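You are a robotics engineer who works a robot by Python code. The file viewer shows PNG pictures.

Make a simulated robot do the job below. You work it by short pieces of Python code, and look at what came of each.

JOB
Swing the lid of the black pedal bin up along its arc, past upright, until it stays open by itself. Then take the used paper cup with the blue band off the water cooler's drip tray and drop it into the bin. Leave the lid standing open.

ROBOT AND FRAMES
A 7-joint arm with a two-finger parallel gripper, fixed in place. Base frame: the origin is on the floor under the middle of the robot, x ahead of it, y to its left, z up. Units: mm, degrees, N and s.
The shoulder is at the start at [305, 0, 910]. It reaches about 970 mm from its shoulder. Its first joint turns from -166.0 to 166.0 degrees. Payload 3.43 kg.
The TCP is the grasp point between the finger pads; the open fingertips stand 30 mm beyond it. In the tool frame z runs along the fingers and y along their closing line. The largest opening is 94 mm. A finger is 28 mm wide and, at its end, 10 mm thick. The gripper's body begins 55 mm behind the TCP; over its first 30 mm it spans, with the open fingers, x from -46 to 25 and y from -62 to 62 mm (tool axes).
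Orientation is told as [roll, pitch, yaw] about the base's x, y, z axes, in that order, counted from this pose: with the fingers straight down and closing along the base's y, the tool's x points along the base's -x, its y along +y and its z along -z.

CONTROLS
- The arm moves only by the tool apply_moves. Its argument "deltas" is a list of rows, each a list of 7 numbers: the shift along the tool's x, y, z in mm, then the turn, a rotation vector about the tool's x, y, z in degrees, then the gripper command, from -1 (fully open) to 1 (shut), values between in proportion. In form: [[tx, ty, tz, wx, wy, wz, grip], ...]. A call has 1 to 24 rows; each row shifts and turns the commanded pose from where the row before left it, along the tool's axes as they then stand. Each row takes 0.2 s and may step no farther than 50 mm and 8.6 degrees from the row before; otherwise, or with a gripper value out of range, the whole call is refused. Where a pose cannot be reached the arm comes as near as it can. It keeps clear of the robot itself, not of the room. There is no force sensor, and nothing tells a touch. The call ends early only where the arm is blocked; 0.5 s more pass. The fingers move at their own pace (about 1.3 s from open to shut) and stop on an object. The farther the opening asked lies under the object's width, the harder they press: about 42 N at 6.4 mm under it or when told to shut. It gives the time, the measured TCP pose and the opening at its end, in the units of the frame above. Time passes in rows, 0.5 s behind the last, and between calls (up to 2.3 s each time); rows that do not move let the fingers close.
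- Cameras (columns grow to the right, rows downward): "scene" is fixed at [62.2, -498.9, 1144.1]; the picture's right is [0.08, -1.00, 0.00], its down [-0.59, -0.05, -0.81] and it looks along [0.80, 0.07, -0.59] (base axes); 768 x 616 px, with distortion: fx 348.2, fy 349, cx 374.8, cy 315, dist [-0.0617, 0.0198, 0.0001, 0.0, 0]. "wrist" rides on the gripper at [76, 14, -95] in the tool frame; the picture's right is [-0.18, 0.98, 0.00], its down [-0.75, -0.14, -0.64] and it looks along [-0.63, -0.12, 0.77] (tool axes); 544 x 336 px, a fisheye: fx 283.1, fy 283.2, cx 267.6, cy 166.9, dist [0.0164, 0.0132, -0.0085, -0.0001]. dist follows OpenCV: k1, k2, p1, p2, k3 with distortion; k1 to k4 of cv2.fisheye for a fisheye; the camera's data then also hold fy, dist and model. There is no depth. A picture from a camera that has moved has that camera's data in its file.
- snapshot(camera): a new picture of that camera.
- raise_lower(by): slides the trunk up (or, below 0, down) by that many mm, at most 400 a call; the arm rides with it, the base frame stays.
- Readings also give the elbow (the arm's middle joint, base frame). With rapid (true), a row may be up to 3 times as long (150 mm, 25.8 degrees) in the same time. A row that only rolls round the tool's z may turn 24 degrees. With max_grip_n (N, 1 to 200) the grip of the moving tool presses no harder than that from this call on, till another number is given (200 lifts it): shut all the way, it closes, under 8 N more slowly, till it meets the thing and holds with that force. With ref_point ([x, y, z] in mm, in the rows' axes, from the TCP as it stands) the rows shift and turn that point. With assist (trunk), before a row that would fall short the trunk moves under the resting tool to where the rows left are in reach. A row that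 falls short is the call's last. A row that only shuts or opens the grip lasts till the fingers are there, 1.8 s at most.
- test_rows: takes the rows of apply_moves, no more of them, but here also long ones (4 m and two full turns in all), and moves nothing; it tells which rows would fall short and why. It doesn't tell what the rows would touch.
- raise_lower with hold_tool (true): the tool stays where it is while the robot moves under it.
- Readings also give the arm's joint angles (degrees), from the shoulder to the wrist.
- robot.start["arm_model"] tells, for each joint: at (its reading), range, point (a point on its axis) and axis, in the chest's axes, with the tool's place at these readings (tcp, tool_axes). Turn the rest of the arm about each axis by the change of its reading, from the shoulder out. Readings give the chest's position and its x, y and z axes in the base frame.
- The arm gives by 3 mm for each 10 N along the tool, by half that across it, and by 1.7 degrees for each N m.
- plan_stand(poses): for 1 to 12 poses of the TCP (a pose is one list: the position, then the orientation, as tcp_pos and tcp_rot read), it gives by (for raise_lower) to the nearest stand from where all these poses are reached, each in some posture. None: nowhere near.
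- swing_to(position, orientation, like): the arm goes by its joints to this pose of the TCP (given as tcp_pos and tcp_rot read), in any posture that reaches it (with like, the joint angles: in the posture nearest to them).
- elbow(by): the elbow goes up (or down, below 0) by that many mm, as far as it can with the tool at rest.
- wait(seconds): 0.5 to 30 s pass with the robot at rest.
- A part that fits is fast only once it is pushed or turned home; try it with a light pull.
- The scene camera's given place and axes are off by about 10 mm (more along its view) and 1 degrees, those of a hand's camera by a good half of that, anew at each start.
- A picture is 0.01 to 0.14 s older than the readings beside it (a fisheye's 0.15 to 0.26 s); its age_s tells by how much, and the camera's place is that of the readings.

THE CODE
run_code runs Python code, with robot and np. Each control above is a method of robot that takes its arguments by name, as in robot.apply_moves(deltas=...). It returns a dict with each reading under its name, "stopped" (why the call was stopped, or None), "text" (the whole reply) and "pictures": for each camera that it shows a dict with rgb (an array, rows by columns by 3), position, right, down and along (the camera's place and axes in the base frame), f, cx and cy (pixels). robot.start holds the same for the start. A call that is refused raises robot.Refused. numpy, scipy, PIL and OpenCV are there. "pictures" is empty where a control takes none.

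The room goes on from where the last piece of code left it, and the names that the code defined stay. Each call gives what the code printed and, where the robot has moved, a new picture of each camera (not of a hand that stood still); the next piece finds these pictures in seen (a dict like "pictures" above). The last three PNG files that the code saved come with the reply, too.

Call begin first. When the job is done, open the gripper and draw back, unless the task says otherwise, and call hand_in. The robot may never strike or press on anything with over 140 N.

Request:
begin()

```text
The code runs in /workdir/runs/start0.
time_s: 0.0
tcp_pos: [207.1, -390.9, 986.1]
tcp_rot: [0.0, 0.2, 0.1]
opening: 94.1
joint angles: [44.9, 115.3, 64.3, 111.9, 56.4, 101.8, 13.6]
elbow: [531.6, -276.9, 1096.9]
trunk travel left (down, up): [-25.0, 465.0]
chest position: [306.7, -0.6, 909.6]
chest axes: [[1.0, 0.0, -0.0012], [0.0, 1.0, 0.0007], [0.0012, -0.0007, 1.0]]
at 0 s; pictures: scene, wrist
```

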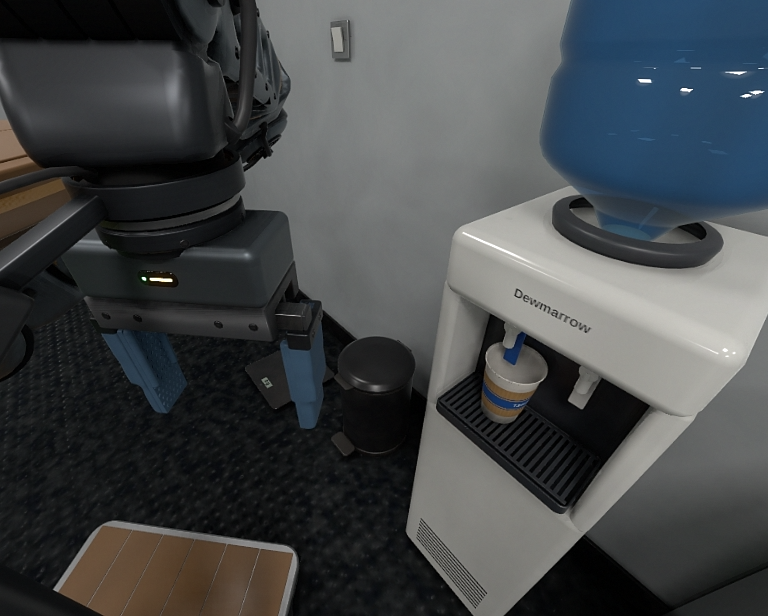

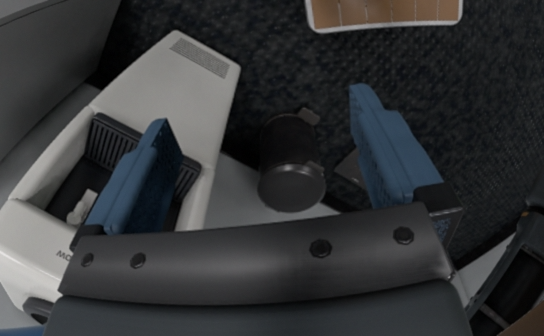

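```python
import numpy as np, cv2
from PIL import Image
s=robot.start
for k,v in s.items():
    if k!='pictures': print(k, v)
for c,p in s['pictures'].items():
    print(c,{k:v for k,v in p.items() if k!='rgb'})
im=s['pictures']['scene']['rgb']
def crop(im,x0,y0,x1,y1,z,name,g=1.0):
    a=im[y0:y1,x0:x1].astype(float)/255
    a=(a**g*255).astype(np.uint8)
    Image.fromarray(a).resize(((x1-x0)*z,(y1-y0)*z),Image.BICUBIC).save(name)
crop(im,230,300,450,480,5,'a.png',0.55)
crop(im,420,270,660,530,4,'b.png',0.8)
crop(s['pictures']['wrist']['rgb'],220,80,380,240,6,'c.png',0.55)
```

```text
stopped None
text time_s: 0.0
tcp_pos: [207.1, -390.9, 986.1]
tcp_rot: [0.0, 0.2, 0.1]
opening: 94.1
joint angles: [44.9, 115.3, 64.3, 111.9, 56.4, 101.8, 13.6]
elbow: [531.6, -276.9, 1096.9]
trunk travel left (down, up): [-25.0, 465.0]
chest position: [306.7, -0.6, 909.6]
chest axes: [[1.0, 0.0, -0.0012], [0.0, 1.0, 0.0007], [0.0012, -0.0007, 1.0]]
time_s 0.0
tcp_pos [207.1, -390.9, 986.1]
tcp_rot [0.0, 0.2, 0.1]
opening 94.1
joint angles [44.9, 115.3, 64.3, 111.9, 56.4, 101.8, 13.6]
elbow [531.6, -276.9, 1096.9]
trunk travel left (down, up) [-25.0, 465.0]
chest position [306.7, -0.6, 909.6]
chest axes [[1.0, 0.0, -0.0012], [0.0, 1.0, 0.0007], [0.0012, -0.0007, 1.0]]
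arm_model {'at': [44.93, 115.26, 64.31, 111.92, 56.37, 101.79, 13.64], 'range': [[-164.0, 164.0], [-84.0, 124.0], [-147.0, 147.0], [2.0, 147.0], [-164.0, 164.0], [-115.0, 115.0], [-172.0, 172.0]], 'point': [[-1.2, 0.7, 101.2], [-1.1, 0.6, 1.2], [76.2, -76.5, 52.9], [226.6, -276.4, 188.9], [129.9, -333.4, 233.3], [-101.1, -389.8, 282.7], [-101.1, -389.8, 212.7]], 'axis': [[0.0012, -0.0007, -1.0], [-0.7063, -0.7079, -0.0004], [0.6397, -0.6385, 0.4279], [-0.033, -0.5791, -0.8146], [-0.9512, -0.232, 0.2035], [0.2372, -0.9715, 0.0011], [0.001, -0.0008, -1.0]], 'slides': [False, False, False, False, False, False, False], 'tcp': [-100.9, -389.9, 77.7], 'tool_axes': [[-1.0, -0.0014, -0.001], [-0.0014, 1.0, -0.0008], [0.001, -0.0008, -1.0]]}
scene {'position': array([  62.2, -498.9, 1144.1]), 'right': array([ 0.0846, -0.9964,  0.    ]), 'down': array([-0.5899, -0.0501, -0.8059]), 'along': array([ 0.803 ,  0.0682, -0.5921]), 'f': 348.2, 'cx': 374.8, 'cy': 315.0, 'fy': 349.0, 'dist': array([-0.0617,  0.0198,  0.0001,  0.    ,  0.    ]), 'model': 'radial', 'age_s': 0.053}
wrist {'position': array([ 130.7, -376.7, 1079.4]), 'right': array([1.837e-01, 9.830e-01, 9.000e-04]), 'down': array([ 0.7542, -0.1415,  0.6412]), 'along': array([ 0.6304, -0.117 , -0.7674]), 'f': 283.1, 'cx': 267.6, 'cy': 166.9, 'fy': 283.2, 'dist': array([ 0.0164,  0.0132, -0.0085, -0.0001]), 'model': 'fisheye', 'age_s': 0.204}
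at 0 s; pictures: a.png, b.png, c.png
```

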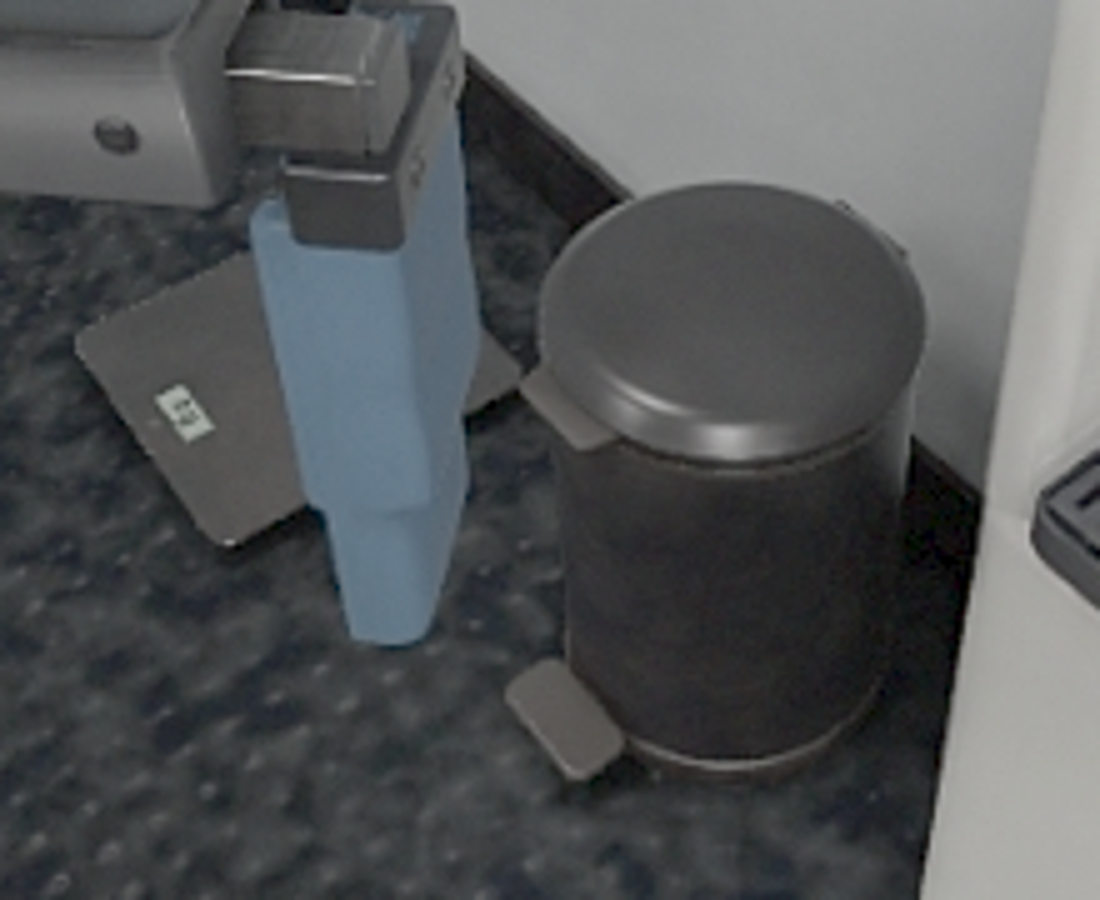

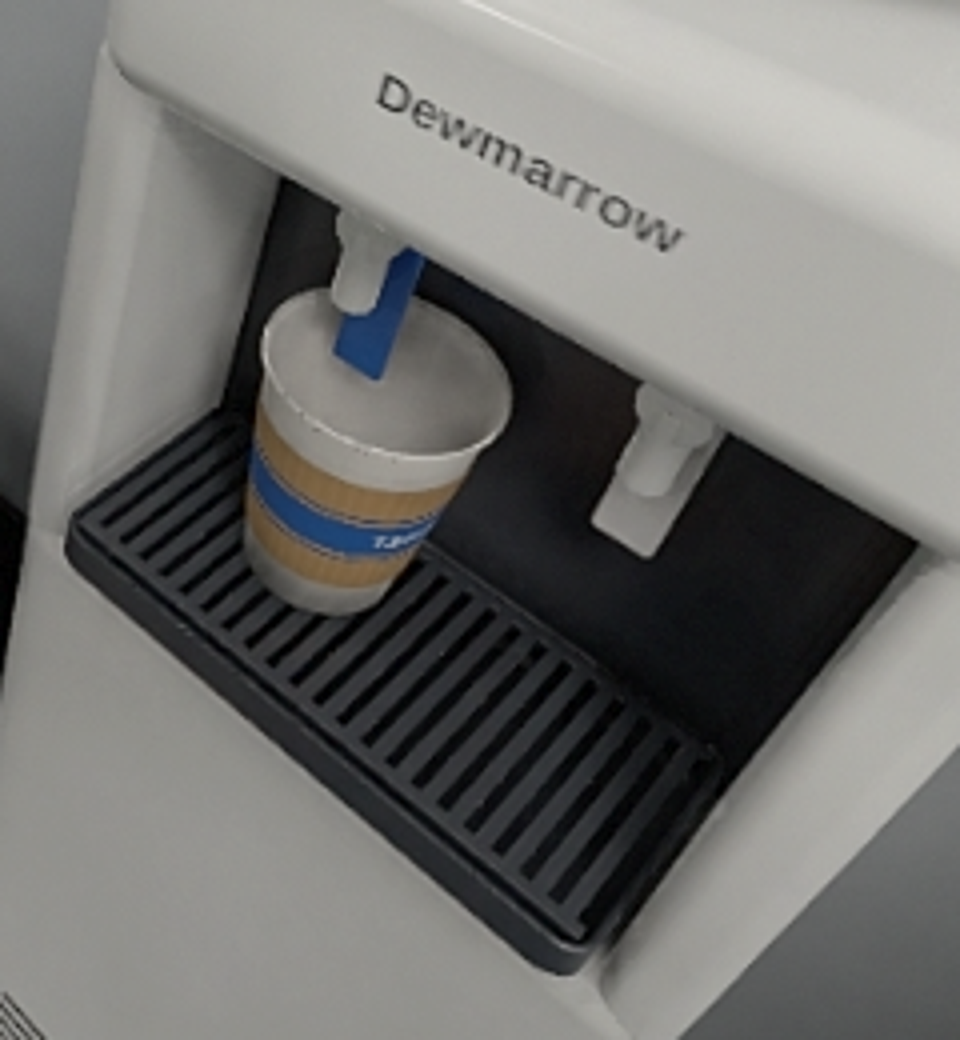

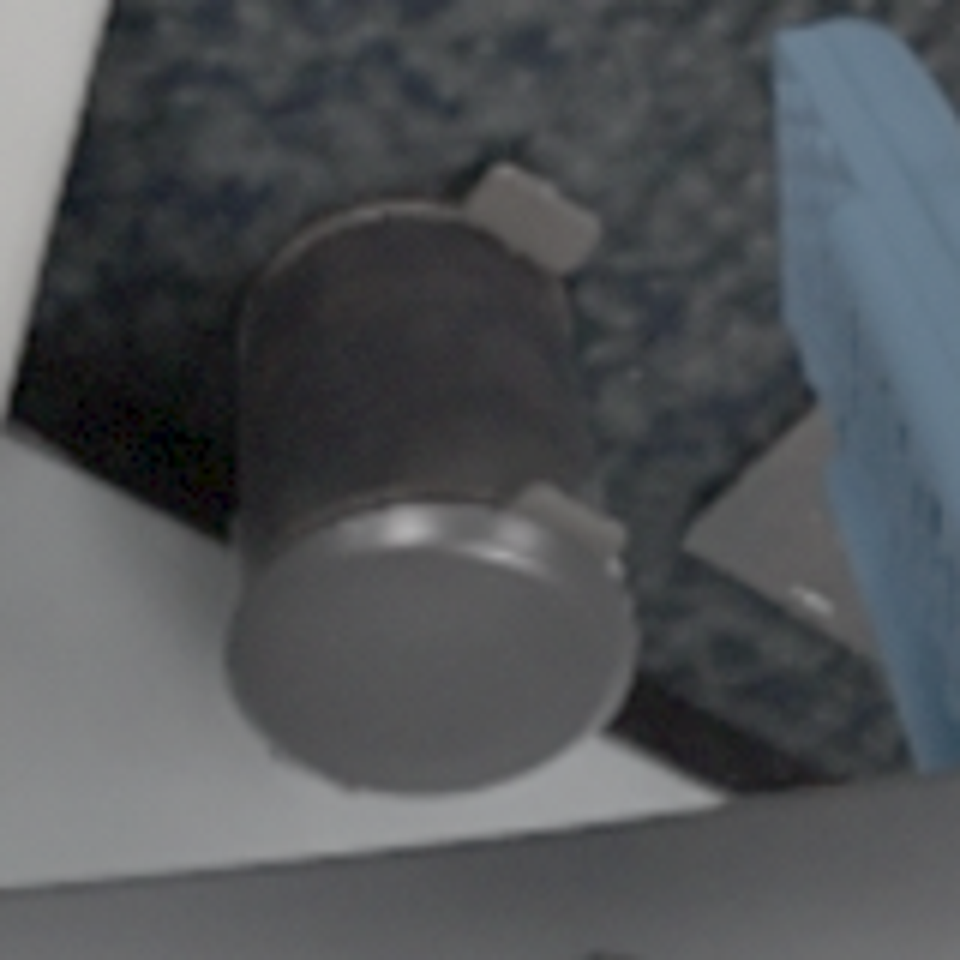

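```python
from scipy.spatial.transform import Rotation as Ro
from scipy.optimize import least_squares
np.set_printoptions(precision=1,suppress=True)
def K(p): return np.array([[p['f'],0,p['cx']],[0,p['fy'],p['cy']],[0,0,1.]])
def Rc(p): return np.array([p['right'],p['down'],p['along']]).T
def ray(p,u,v):
    pt=np.array([[[u,v]]],float)
    if p['model']=='fisheye': n=cv2.fisheye.undistortPoints(pt,K(p),np.array(p['dist'],float))[0,0]
    else: n=cv2.undistortPointsIter(pt,K(p),np.array(p['dist'],float),None,None,(3,100,1e-9))[0,0]
    d=Rc(p)@np.array([n[0],n[1],1]); return np.array(p['position'],float),d/np.linalg.norm(d)
def proj(p,X):
    X=np.atleast_2d(np.array(X,float)); c=(X-p['position'])@Rc(p)
    if p['model']=='fisheye':
        r=np.hypot(c[:,0],c[:,1]); th=np.arctan2(r,c[:,2]); k=p['dist']
        td=th*(1+k[0]*th**2+k[1]*th**4+k[2]*th**6+k[3]*th**8)
        return np.c_[p['f']*td*c[:,0]/r+p['cx'],p['fy']*td*c[:,1]/r+p['cy']]
    return cv2.projectPoints(c,np.zeros(3),np.zeros(3),K(p),np.array(p['dist'],float))[0][:,0]
def onz(p,u,v,z):
    o,d=ray(p,u,v); return o+d*(z-o[2])/d[2]
def tri(*obs):
    A=np.zeros((3,3));b=np.zeros(3);L=[]
    for p,u,v in obs:
        o,d=ray(p,u,v);M=np.eye(3)-np.outer(d,d);A+=M;b+=M@o;L.append((o,M))
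    X=np.linalg.solve(A,b); return X,[round(float(np.linalg.norm(M@(X-o))),1) for o,M in L]
S0=s['pictures']['scene'];W0=s['pictures']['wrist']
def a(x,y): return (S0,230+x/5-.4,300+y/5-.4)
def c(x,y): return (W0,220+x/6-.4,80+y/6-.4)
def b(x,y): return (S0,420+x/4-.4,270+y/4-.4)
print('tab c1',tri(a(580,450),c(540,483)))
print('tab c2',tri(a(520,388),c(628,530)))
print('pedal',tri(a(578,782),c(503,160)),tri(a(503,695),c(602,222)))
print('lid centre',tri(a(735,305),c(430,670)))
print('hinge',tri(a(843,203),c(355,793)),tri(a(905,250),c(272,752)))
for z in (0,10,20): print(onz(*a(578,782),z),onz(*a(503,695),z),onz(*a(740,775),z))
print('cooler floor',onz(S0,407,532,0),onz(S0,480,620,0), onz(W0,240,66,0), onz(W0,176,30,0))
print('wall',onz(S0,330,338,0),onz(S0,415,412,0),onz(S0,590,560,0))
print('tray corner',tri(b(70,520),(W0,200,165)),tri(b(575,950),(W0,93,116)))
print('stool',onz(S0,108,521,0),onz(S0,297,548,0),tri((S0,108,521),(W0,462,22)),tri((S0,297,548),(W0,309,31)))
```

```text
tab c1 (array([ 746.2, -348.9,  344.7]), [12.3, 12.3])
tab c2 (array([ 807.3, -299.7,  327.3]), [13.7, 13.7])
pedal (array([ 677. , -340.2,   96.5]), [16.3, 16.3]) (array([ 729. , -280.9,  107.8]), [17.3, 17.3])
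lid centre (array([ 913.6, -429.8,  311.1]), [11.3, 11.3])
hinge (array([1053.7, -500. ,  286.3]), [12.4, 12.4]) (array([ 965.3, -543.8,  320.1]), [13.8, 13.8])
[ 751.7 -333.3    0. ] [ 818.1 -266.1    0. ] [ 767.3 -449.2    0. ]
[ 745.6 -334.7   10. ] [ 811.5 -268.2   10. ] [ 761.2 -449.6   10. ]
[ 739.6 -336.2   20. ] [ 804.9 -270.2   20. ] [ 755. -450.   20.]
cooler floor [ 513.9 -558.8    0. ] [ 314.8 -750.     0. ] [ 485.5 -553.1    0. ] [ 280.8 -760.8    0. ]
wall [1397.6 -156.3    0. ] [ 969.3 -584.9    0. ] [  474.6 -1089.8     0. ]
tray corner (array([ 447. , -567.9,  677.1]), [11.4, 11.4]) (array([ 284.8, -724.2,  683.7]), [3.1, 3.1])
stool [453. 378.   0.] [ 440.9 -236.5    0. ] (array([270.2,   0.7, 523.6]), [20.5, 20.5]) (array([ 320.9, -306.5,  332.6]), [11.6, 11.6])
at 0 s; pictures: none, as the robot has not moved
```

```python
R0=np.diag([-1.,1,-1])
def Rof(rpy): return Ro.from_euler('xyz',rpy,degrees=True).as_matrix()@R0
def rpyof(R): return Ro.from_matrix(R@R0.T).as_euler('xyz',degrees=True)
class St: pass
st=St(); st.last=s; st.p=np.array(s['tcp_pos'],float); st.R=Rof(s['tcp_rot']); st.g=-1
def rows_to(p0,Ra,p1,Rb,g,step=40,ang=7):
    rv=Ro.from_matrix(Ra.T@Rb).as_rotvec()
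    n=int(max(1,np.ceil(np.linalg.norm(p1-p0)/step),np.ceil(np.degrees(np.linalg.norm(rv))/ang)))
    rows=[];R=Ra.copy()
    for i in range(n):
        rows.append([float(x) for x in list(R.T@((p1-p0)/n))+list(np.degrees(rv/n))+[g]])
        R=R@Ro.from_rotvec(rv/n).as_matrix()
    return rows
def path_rows(wps,g=None,step=40,ang=7):
    g=st.g if g is None else g
    p,R=st.p,st.R;rows=[]
    for p1,R1 in wps:
        p1=np.array(p1,float);R1=R if R1 is None else R1
        rows+=rows_to(p,R,p1,R1,g,step,ang);p,R=p1,R1
    return rows,p,R
def show(r):
    print('t',r['time_s'],'tcp',r['tcp_pos'],r['tcp_rot'],'open',r['opening'],'q',r['joint angles'],'elbow',r['elbow'],'trunk',r['trunk travel left (down, up)'],'stopped',r['stopped'])
def sync(r):
    st.last=r; st.p=np.array(r['tcp_pos'],float); st.R=Rof(r['tcp_rot'])
def go(wps,g=None,step=40,ang=7,**kw):
    rows,p,R=path_rows(wps,g,step,ang)
    if g is not None: st.g=g
    for i in range(0,len(rows),24):
        r=robot.apply_moves(deltas=rows[i:i+24],**kw); st.last=r
        if r['stopped']:
            print(r['text']); sync(r); return r
    st.p,st.R=p,R; show(r)
    print(' err',np.array(r['tcp_pos'])-p, np.degrees(Ro.from_matrix(R.T@Rof(r['tcp_rot'])).as_rotvec()))
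    return r
def test(wps,step=150,ang=25):
    rows,p,R=path_rows(wps,None,step,ang)
    r=robot.test_rows(deltas=rows); print(len(rows),r['text']); return r
wp=[([400,-330,900],Rof([0,0,-20])),([560,-230,700],Rof([0,0,-42]))]
test(wp)
```

```text
4 every row is in reach
at 0 s; pictures: scene, wrist
```

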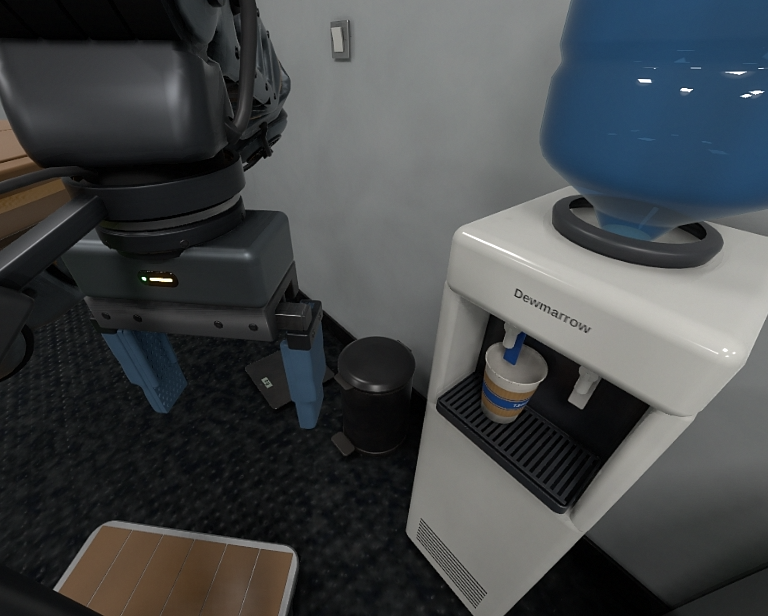

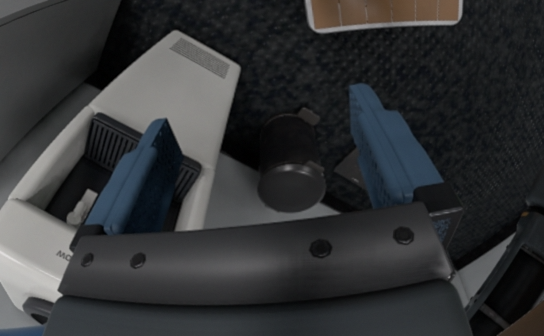

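```python
V=[(S0,W0)]
r=go([([400,-330,900],Rof([0,0,-20]))])
def snap():
    S=robot.snapshot(camera='scene')['pictures']['scene'];W=robot.snapshot(camera='wrist')['pictures']['wrist'];V.append((S,W));return S,W
S1,W1=snap()
print(r['pictures'].keys())
```

```text
t 2.3 tcp [398.8, -332.1, 901.0] [0.2, -0.2, -19.8] open 94.1 q [18.1, 94.5, 57.9, 129.7, 64.9, 111.2, 46.0] elbow [672.2, -156.1, 964.7] trunk [-25.0, 465.0] stopped None
 err [-1.2 -2.1  1. ] [-0.2 -0.2 -0.2]
dict_keys([])
at 2 s; pictures: scene, wrist
```

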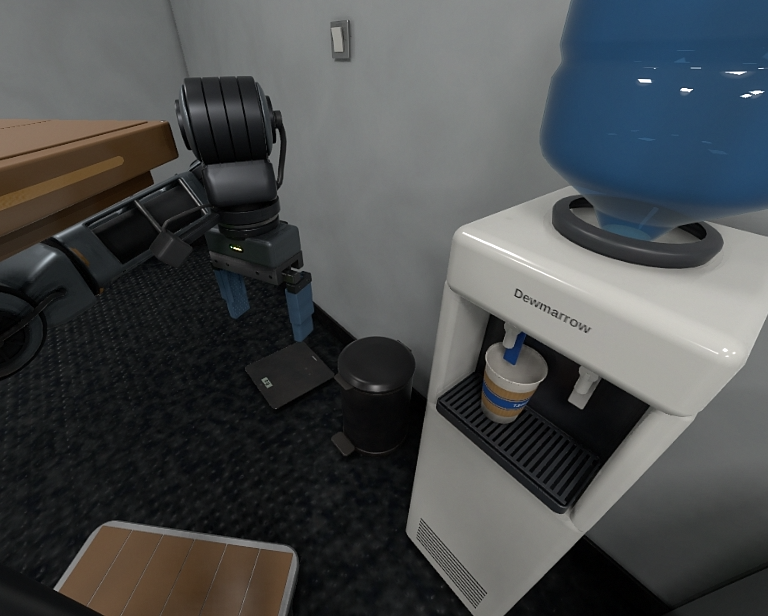

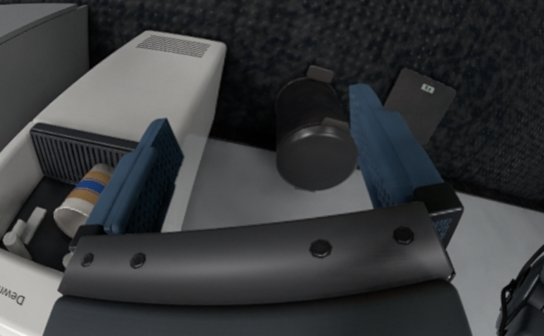

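```python
wp=[([640,-270,700],Rof([0,0,-42]))]
test(wp)
r=go(wp)
S2,W2=snap()
crop(W2['rgb'],140,0,420,240,4,'a.png',0.6)
```

```text
3 every row is in reach
t 4.4 tcp [638.6, -268.9, 700.4] [0.3, -0.1, -42.3] open 94.1 q [-17.4, 86.6, 87.9, 124.2, 91.9, 93.9, 115.6] elbow [702.0, 83.3, 886.8] trunk [-25.0, 465.0] stopped None
 err [-1.4  1.1  0.4] [-0.3 -0.1  0.3]
at 4 s; pictures: scene, wrist, a.png
```

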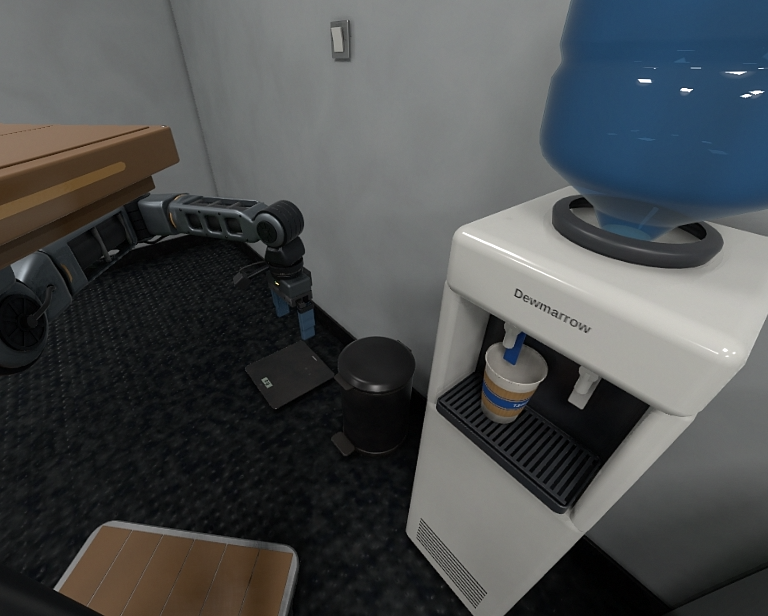

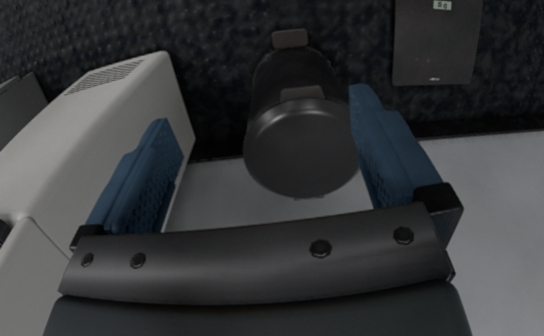

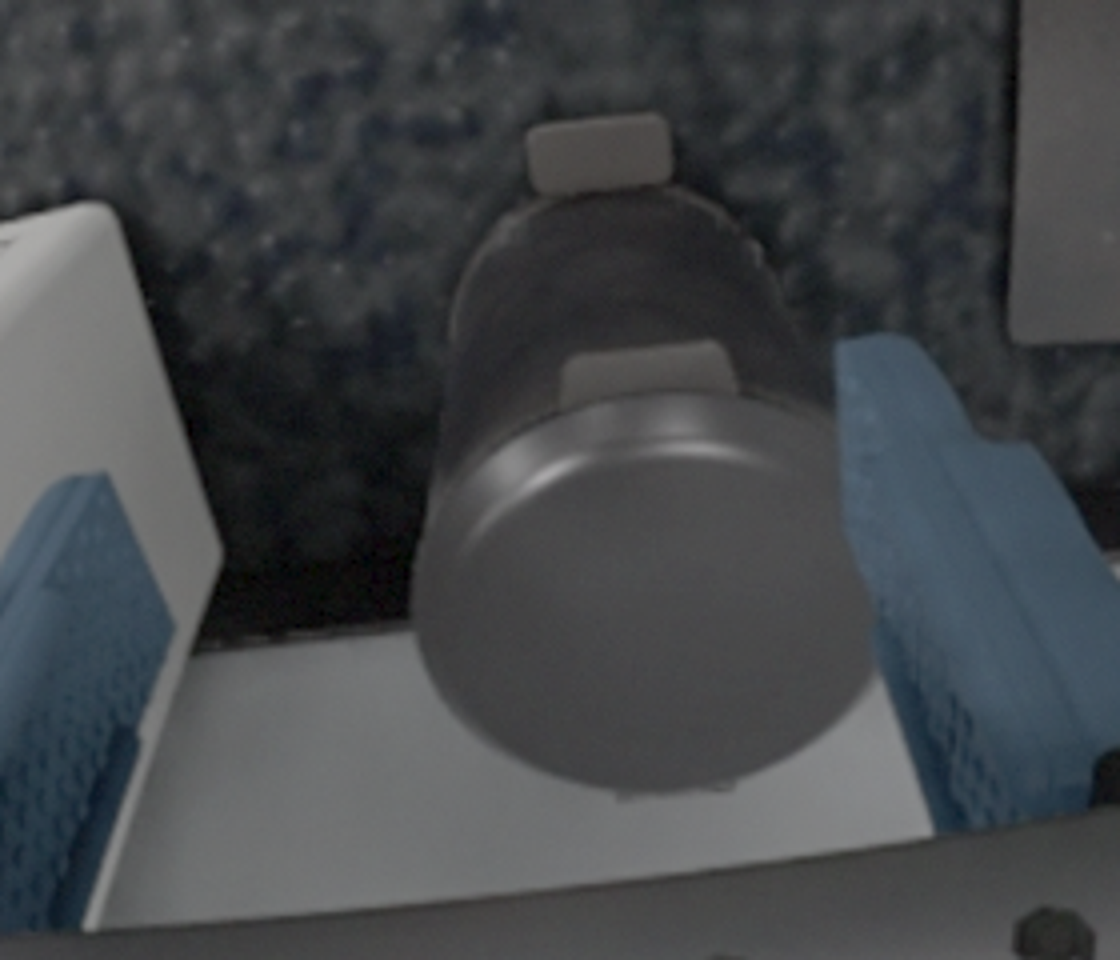

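```python
def c2(x,y): return (W2,140+x/4-.375,y/4-.375)
crop(W1['rgb'],260,50,380,200,7,'b.png',0.6)
print('tab c1',tri(a(580,450),c(540,483),c2(563,355)),tri(c(540,483),c2(563,355)))
print('tab c2',tri(a(520,388),c(628,530),c2(722,340)),tri(c(628,530),c2(722,340)))
print('pedal',tri(c(503,160),c2(525,125)),tri(c(602,222),c2(668,112)))
print('hinge',tri(c(355,793),c2(735,790),a(843,203)),tri(c(272,752),c2(617,800),a(905,250)))
```

```text
tab c1 (array([ 728.9, -349.8,  363. ]), [14.2, 10.7, 3.7]) (array([ 727.5, -347.9,  352.2]), [2.9, 2.9])
tab c2 (array([ 778.2, -304.2,  357.7]), [15.4, 12.4, 3.0]) (array([ 777.8, -301.2,  345.3]), [4.2, 4.2])
pedal (array([ 702.9, -332.8,   23.2]), [4.3, 4.3]) (array([ 776. , -266.7,    5.2]), [5.4, 5.4])
hinge (array([ 972.7, -494.8,  354.8]), [12.7, 2.3, 14.3]) (array([ 920.2, -538.2,  359.5]), [13.0, 2.6, 15.4])
at 4 s; pictures: b.png
```

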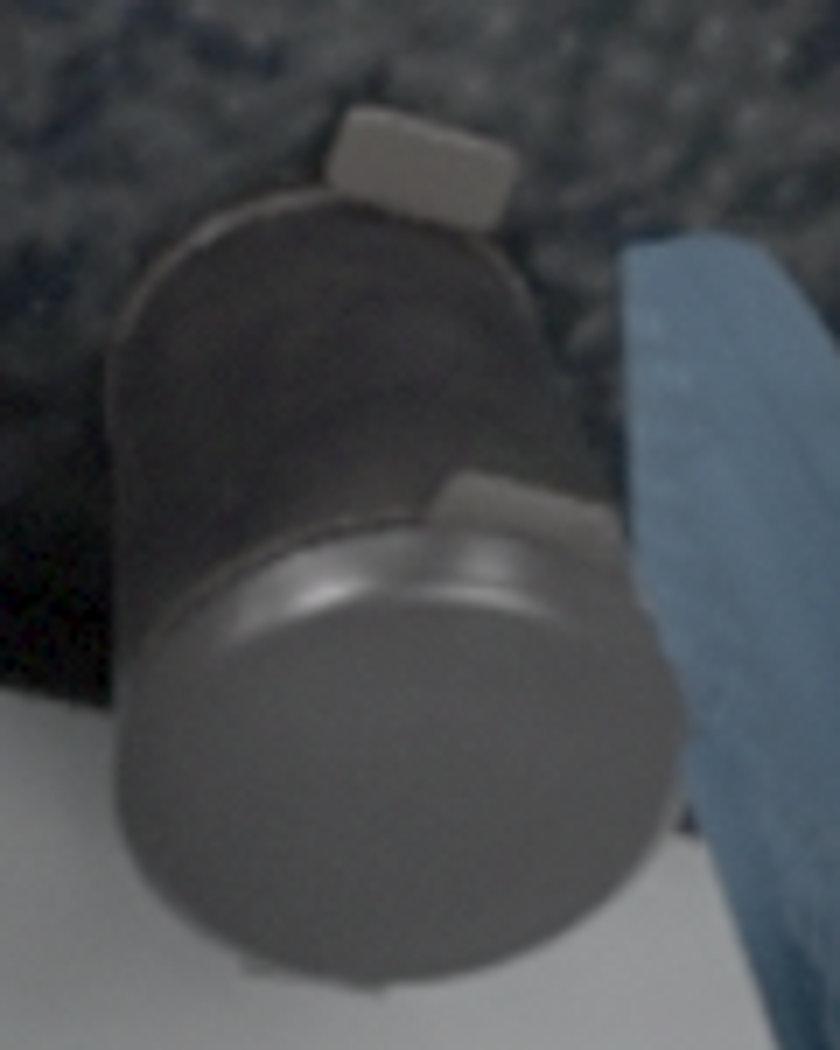

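```python
wp=[([720,-310,500],Rof([0,0,-45]))]
test(wp)
r=go(wp)
S3,W3=snap()
crop(W3['rgb'],130,0,430,240,4,'a.png',0.6)
wp=[([850,-250,520],Rof([0,0,-95]))]
test(wp)
```

```text
2 every row is in reach
t 6.1 tcp [719.4, -309.0, 501.3] [0.4, 0.0, -44.9] open 94.1 q [-11.7, 73.9, 104.1, 99.4, 108.8, 79.6, 133.4] elbow [691.7, 40.6, 783.7] trunk [-25.0, 465.0] stopped None
 err [-0.6  1.   1.3] [-0.4  0.  -0.1]
2 would fall short: row 2 (row 2: joint 7 at its end (1 is at the shoulder); short by 59.0 mm and 21.0 degrees; another posture of the arm reaches the last pose; with assist the robot looks for a place from which the rows are in reach)
at 6 s; pictures: scene, wrist, a.png
```

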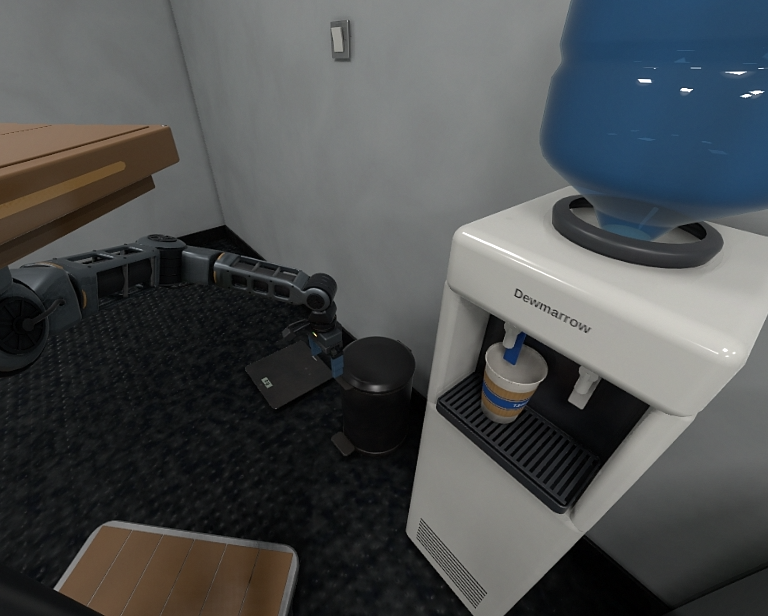

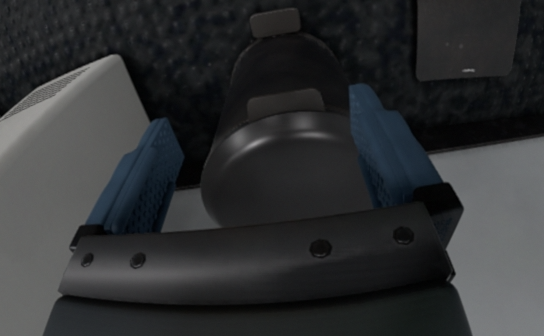

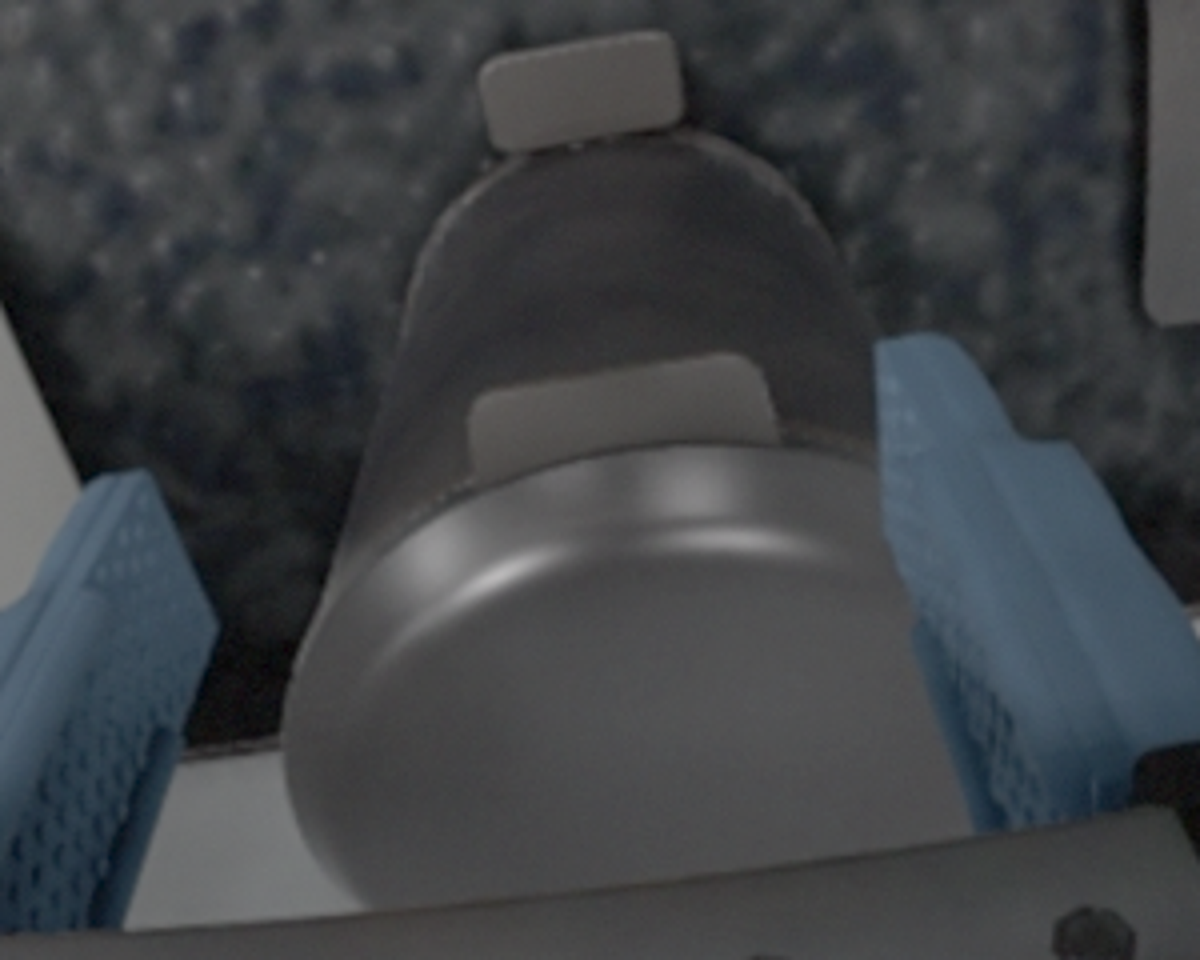

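```python
wp=[([900,-260,540],Rof([-15,0,-70]))]
test(wp)
wp2=[([740,-420,520],Rof([0,0,0]))]
test(wp+wp2)
print(Rof([-15,0,-70])[:,2])
```

```text
2 would fall short: row 2 (row 2: joint 7 at its end (1 is at the shoulder); short by 78.0 mm and 12.0 degrees; another posture of the arm reaches the last pose; with assist the robot looks for a place from which the rows are in reach)
5 would fall short: row 2, 3 (row 2: joint 7 at its end (1 is at the shoulder); short by 78.0 mm and 12.0 degrees; another posture of the arm reaches the last pose; with assist the robot looks for a place from which the rows are in reach)
[-0.2 -0.1 -1. ]
at 6 s; pictures: scene, wrist
```

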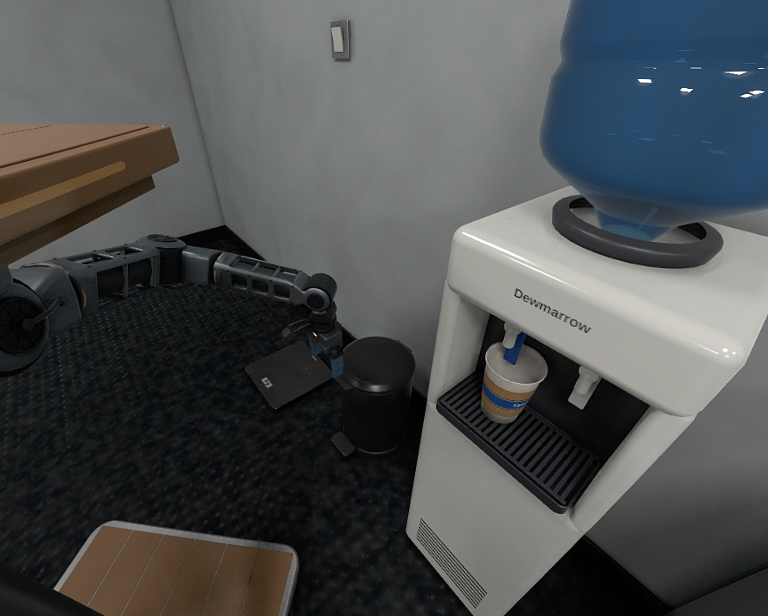

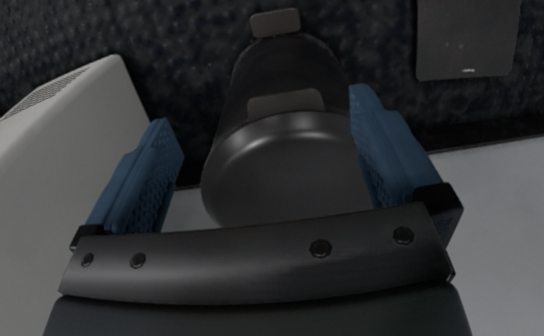

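```python
wp=[([770,-430,540],Rof([0,0,0]))]
wp2=[([850,-510,560],Rof([0,0,45]))]
t=test(wp+wp2)
if 'every row' in t['text']:
    go(wp); S4,W4=snap()
    go(wp2); S5,W5=snap()
    crop(W4['rgb'],130,0,430,240,4,'a.png',0.6)
    crop(W5['rgb'],130,0,430,240,4,'b.png',0.6)
```

```text
4 every row is in reach
t 8.0 tcp [767.8, -429.9, 542.5] [-0.1, 0.0, -0.1] open 94.1 q [6.5, 74.0, 92.0, 75.0, 105.1, 84.0, 97.5] elbow [684.8, -85.2, 795.8] trunk [-25.0, 465.0] stopped None
 err [-2.2  0.1  2.5] [0.1 0.  0.1]
t 10.2 tcp [849.1, -511.3, 562.2] [-0.1, -0.2, 45.1] open 94.1 q [30.4, 77.9, 84.3, 27.1, 101.0, 81.6, 77.2] elbow [624.9, -234.3, 827.1] trunk [-25.0, 465.0] stopped None
 err [-0.9 -1.3  2.2] [ 0.1 -0.2 -0.1]
at 10 s; pictures: scene, wrist, a.png, b.png
```

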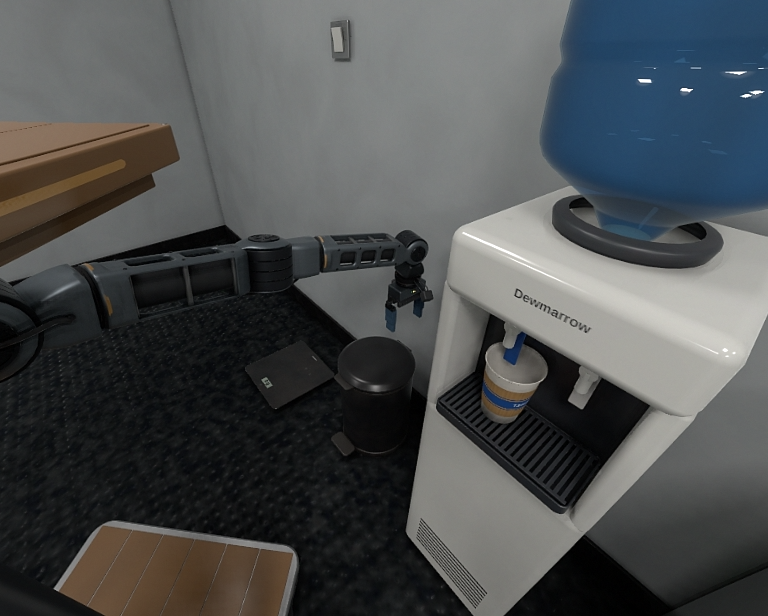

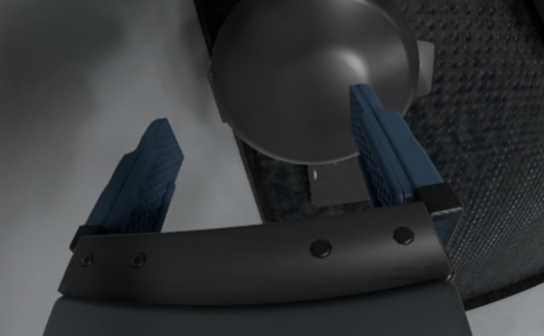

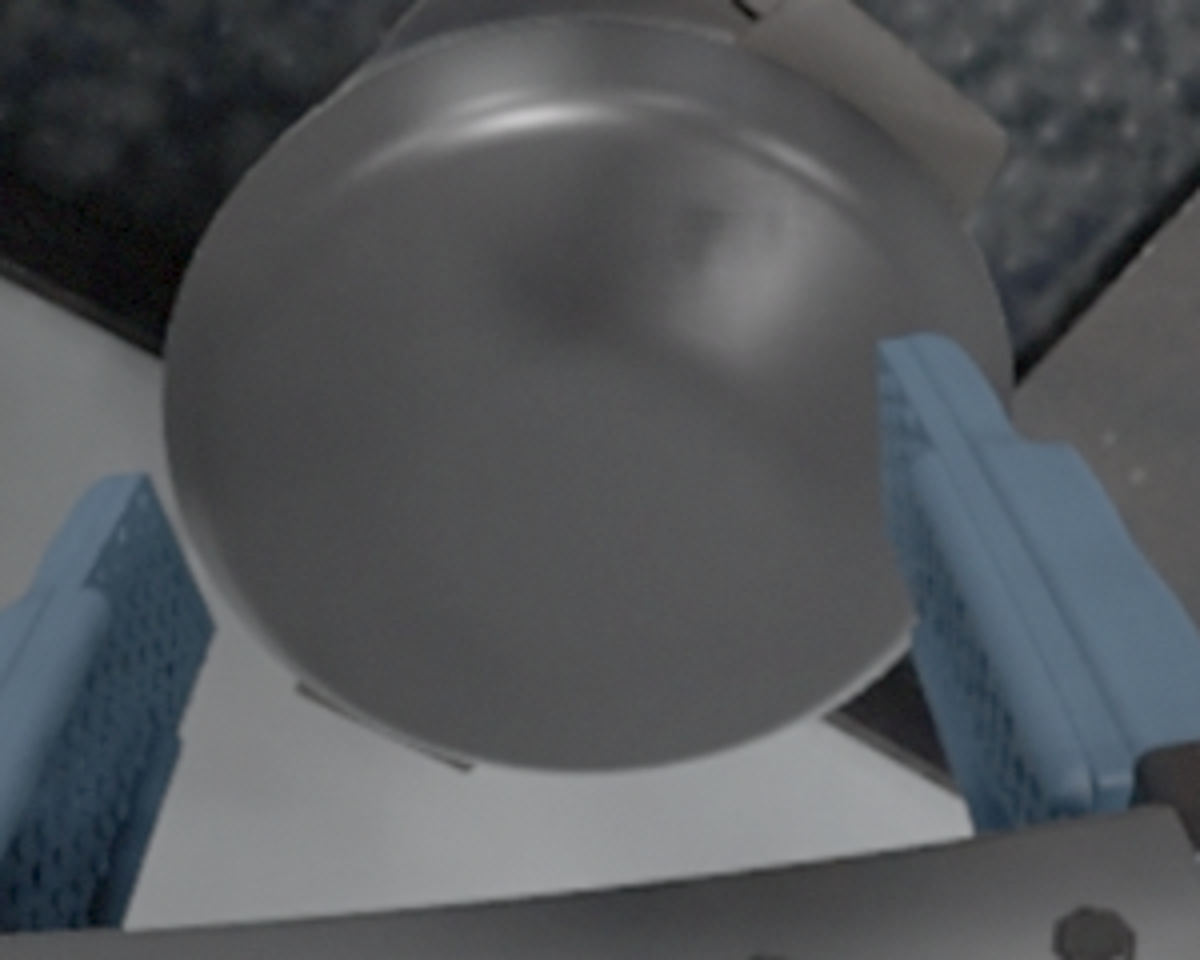

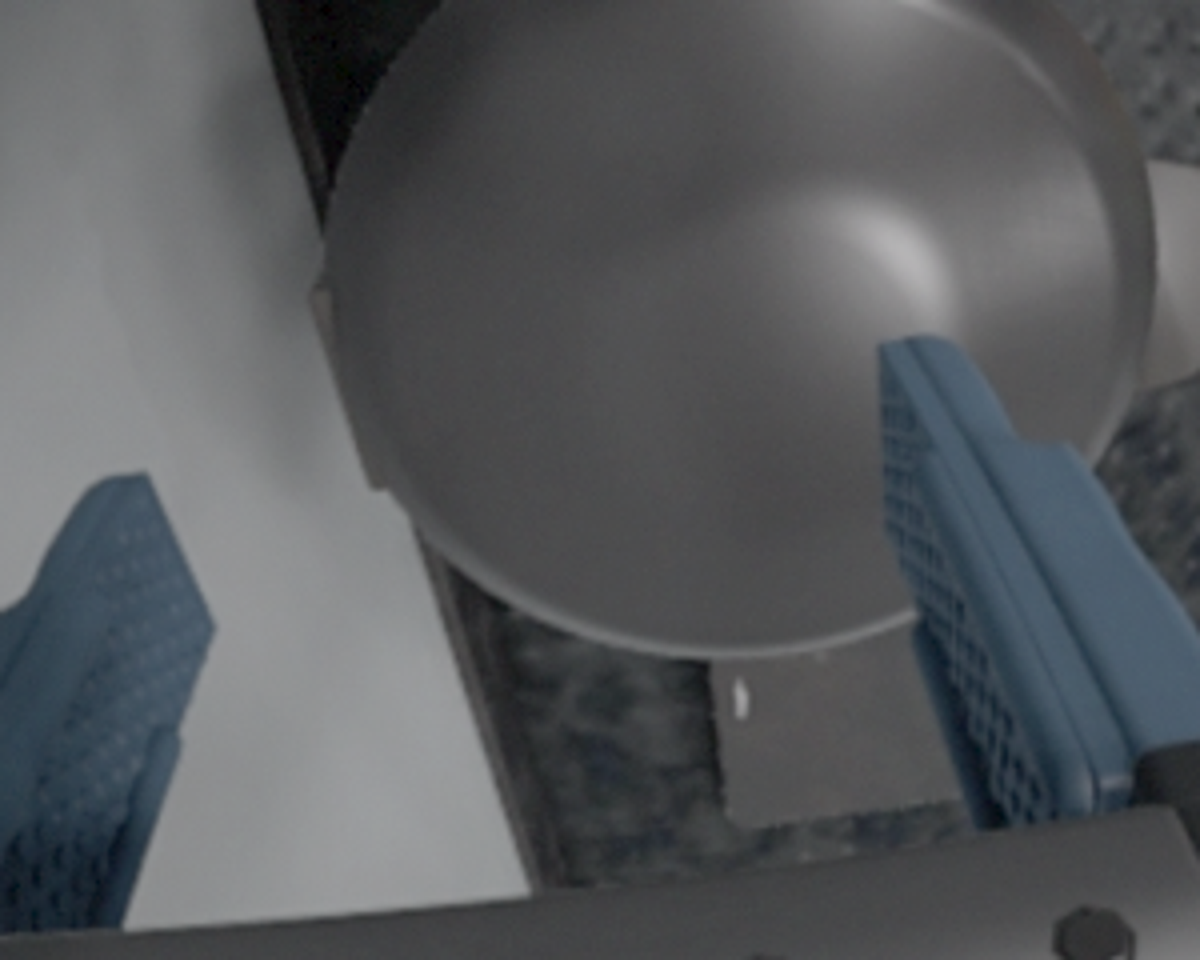

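```python
def mk(W,x0,y0,z): return lambda x,y:(W,x0+(x+.5)/z-.5,y0+(y+.5)/z-.5)
c1=mk(W1,260,50,7);c3=mk(W3,130,0,4);c4=mk(W4,130,0,4);c5=mk(W5,130,0,4)
crop(W5['rgb'],380,10,480,130,8,'a.png',0.6)
def cen(p,u,v,r=4):
    g=p['rgb'].astype(float).mean(2)[v-r:v+r+1,u-r:u+r+1]; g=np.clip(g-np.median(g)-0.3*(g.max()-np.median(g)),0,None)
    yy,xx=np.mgrid[v-r:v+r+1,u-r:u+r+1]; return (p,(g*xx).sum()/g.sum(),(g*yy).sum()/g.sum())
F={'tab1':[c(540,483),c1(455,470),c2(563,355),c3(468,395),a(580,452)],
'tab2':[c(628,530),c1(618,510),c2(722,340),c3(752,348),c4(1010,135),a(518,388)],
'h1':[c(272,752),c1(240,968),c2(617,800),c4(297,692),c5(312,290),a(907,250)],
'h2':[c(355,793),c1(388,995),c2(735,790),c4(470,770),c5(372,490),a(845,200)],
'ped1':[c(503,157),c1(352,100),c2(523,125),c3(475,58),a(578,786)],
'ped2':[c(604,222),c1(523,152),c2(670,110),c3(675,25),a(500,692)],
'logo':[c(812,602),cen(W2,434,79,6),cen(W3,468,71,8),c5(740,698),cen(S2,314,358)],
'disp':[cen(W1,428,88,9),cen(S2,266,383,8)],
}
for k,o in F.items(): print(k,tri(*[x for x in o if x[0]['model']=='fisheye']) if k!='disp' else tri(*o))
def adj(p,x):
    q=dict(p); R=Rc(p); d=x[:6] if p['model']=='fisheye' else x[6:12]
    R2=R@Ro.from_rotvec(np.radians(d[3:])).as_matrix()
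    q['position']=np.array(p['position'])+R@d[:3];q['right'],q['down'],q['along']=R2.T;return q
def BA(F,extra=None):
    ks=list(F);x0=np.r_[np.zeros(12),np.concatenate([tri(*F[k])[0] for k in ks])]
    def res(x):
        o=[x[:3]/3,x[3:6]/.5,x[6:9]/8,x[9:12]/.8]
        for i,k in enumerate(ks):
            for p,u,v in F[k]: o.append((proj(adj(p,x),x[12+3*i:15+3*i])[0]-[u,v])/.7)
        if extra: o.append(extra(x,{k:x[12+3*i:15+3*i] for i,k in enumerate(ks)}))
        return np.concatenate(o)
    r=least_squares(res,x0,loss='soft_l1');x=r.x
    P={k:x[12+3*i:15+3*i] for i,k in enumerate(ks)}
    print('cal',np.round(x[:12],2).tolist())
    for k in ks: print(k,P[k],[round(float(np.linalg.norm(proj(adj(p,x),P[k])[0]-[u,v])),1) for p,u,v in F[k]])
    return x[:12],P
cal,P=BA(F)
# fingertips
r=st.last;Rt=Rof(r['tcp_rot']);pt=np.array(r['tcp_pos'])
for cc in (np.zeros(12),cal):
  print([proj(adj(W5,cc),pt+Rt@np.array(q))[0] for q in ([10,47,30],[-10,47,30],[10,-47,30],[-10,-47,30])])
print(c5(880,345)[1:],c5(885,530)[1:],c5(148,473)[1:],c5(215,628)[1:])
```

```text
tab1 (array([ 725.2, -348.7,  354.9]), [3.4, 2.0, 3.3, 2.5])
tab2 (array([ 776.9, -302.8,  345.1]), [5.1, 3.3, 4.1, 3.4, 3.5])
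h1 (array([ 921.3, -541.9,  347.6]), [9.0, 2.8, 4.1, 4.9, 4.6])
h2 (array([ 971.9, -493.6,  346.4]), [6.7, 5.2, 5.6, 3.5, 4.0])
ped1 (array([ 698.5, -334. ,   28. ]), [5.6, 2.5, 5.4, 4.3])
ped2 (array([ 771.5, -266.5,   13.7]), [5.9, 1.4, 5.6, 4.5])
logo (array([1185.1, -106.8,   11.1]), [5.4, 8.3, 3.4, 9.1])
disp (array([909. ,  -5.5, 175.7]), [16.3, 16.3])
cal [2.67, 0.31, 0.97, -0.36, -0.68, -0.04, 0.67, -0.73, -6.53, -0.96, -0.29, -0.88]
tab1 [ 727.5 -355.1  352.5] [0.8, 0.8, 1.1, 0.6, 0.1]
tab2 [ 777.6 -308.4  347.1] [0.3, 0.1, 1.5, 0.5, 0.2, 0.2]
h1 [ 919.5 -545.9  355.9] [1.0, 1.4, 0.3, 1.1, 0.2, 0.6]
h2 [ 969.4 -498.7  354. ] [0.5, 0.8, 1.3, 0.6, 0.2, 0.7]
ped1 [ 698.2 -343.1   34.6] [0.3, 0.5, 1.1, 0.6, 0.4]
ped2 [ 767.9 -276.    29.7] [0.4, 0.6, 1.6, 0.5, 0.4]
logo [1182.5 -118.6   17.5] [0.4, 1.6, 0.8, 0.4, 0.1]
disp [998.1  42.7  36.3] [0.2, 0.2]
[array([357. ,  97.7]), array([357.4, 131.2]), array([175.8, 127.5]), array([188.5, 156.8])]
[array([355.8,  94.7]), array([356.5, 128.6]), array([173.9, 125.1]), array([186.9, 154.5])]
(349.625, 85.875) (350.875, 132.125) (166.625, 117.875) (183.375, 156.625)
at 10 s; pictures: a.png
```

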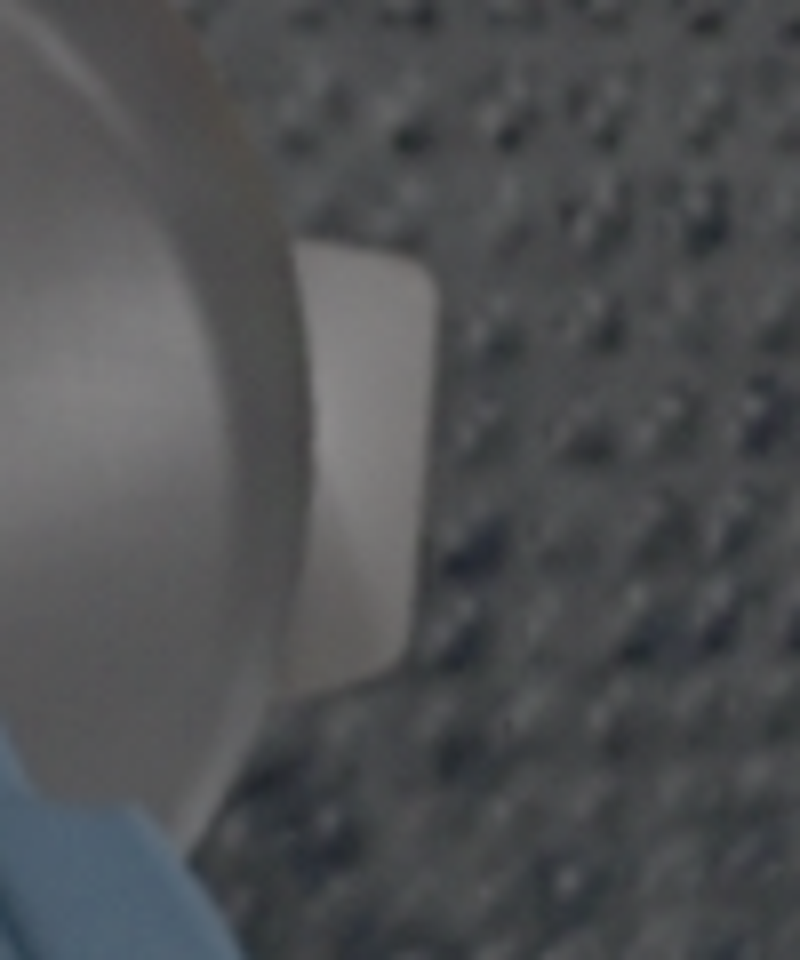

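```python
c5b=mk(W5,380,10,8)
F['tab1'].append(c5b(440,260));F['tab2'].append(c5b(408,672))
cal,P=BA(F)
xs=np.arange(300,1300,3.);ys=np.arange(-700,400,3.)
GX,GY=np.meshgrid(xs,ys)
def rect(p,z=0):
    X=np.c_[GX.ravel(),GY.ravel(),np.full(GX.size,z)]
    uv=proj(adj(p,cal),X).reshape(GX.shape+(2,)).astype(np.float32)
    return cv2.remap(p['rgb'],uv[...,0],uv[...,1],cv2.INTER_CUBIC)
ims=[rect(p) for p in (S5,W0,W1,W2,W3,W4,W5)]
g=lambda i:(np.clip((i/255.)**.5*1.6,0,1)*255).astype(np.uint8)
Image.fromarray(np.vstack([np.hstack([g(i) for i in ims[:4]]),np.hstack([g(i) for i in ims[4:]+[ims[0]]])])).save('a.png')
```

```text
cal [4.37, -0.19, 0.53, -0.38, -0.73, -0.15, 0.78, -1.07, -6.31, -0.99, -0.33, -0.92]
tab1 [ 729.7 -355.1  349. ] [0.9, 0.6, 0.8, 1.2, 0.4, 0.5]
tab2 [ 777.5 -306.9  348.2] [0.1, 0.3, 1.6, 0.3, 1.0, 0.3, 1.7]
h1 [ 919.3 -544.9  355.6] [0.9, 1.3, 0.5, 1.4, 0.8, 0.5]
h2 [ 968.9 -497.6  353.8] [0.4, 0.7, 1.3, 1.0, 0.2, 0.8]
ped1 [ 698.6 -342.7   33.2] [0.3, 0.6, 1.1, 0.6, 0.3]
ped2 [ 768.4 -275.4   27.9] [0.4, 0.7, 1.5, 0.5, 0.4]
logo [1182.  -117.7   17.2] [0.4, 1.6, 0.8, 0.5, 0.1]
disp [995.2  42.2  38.6] [0.2, 0.2]
at 10 s; pictures: a.png
```

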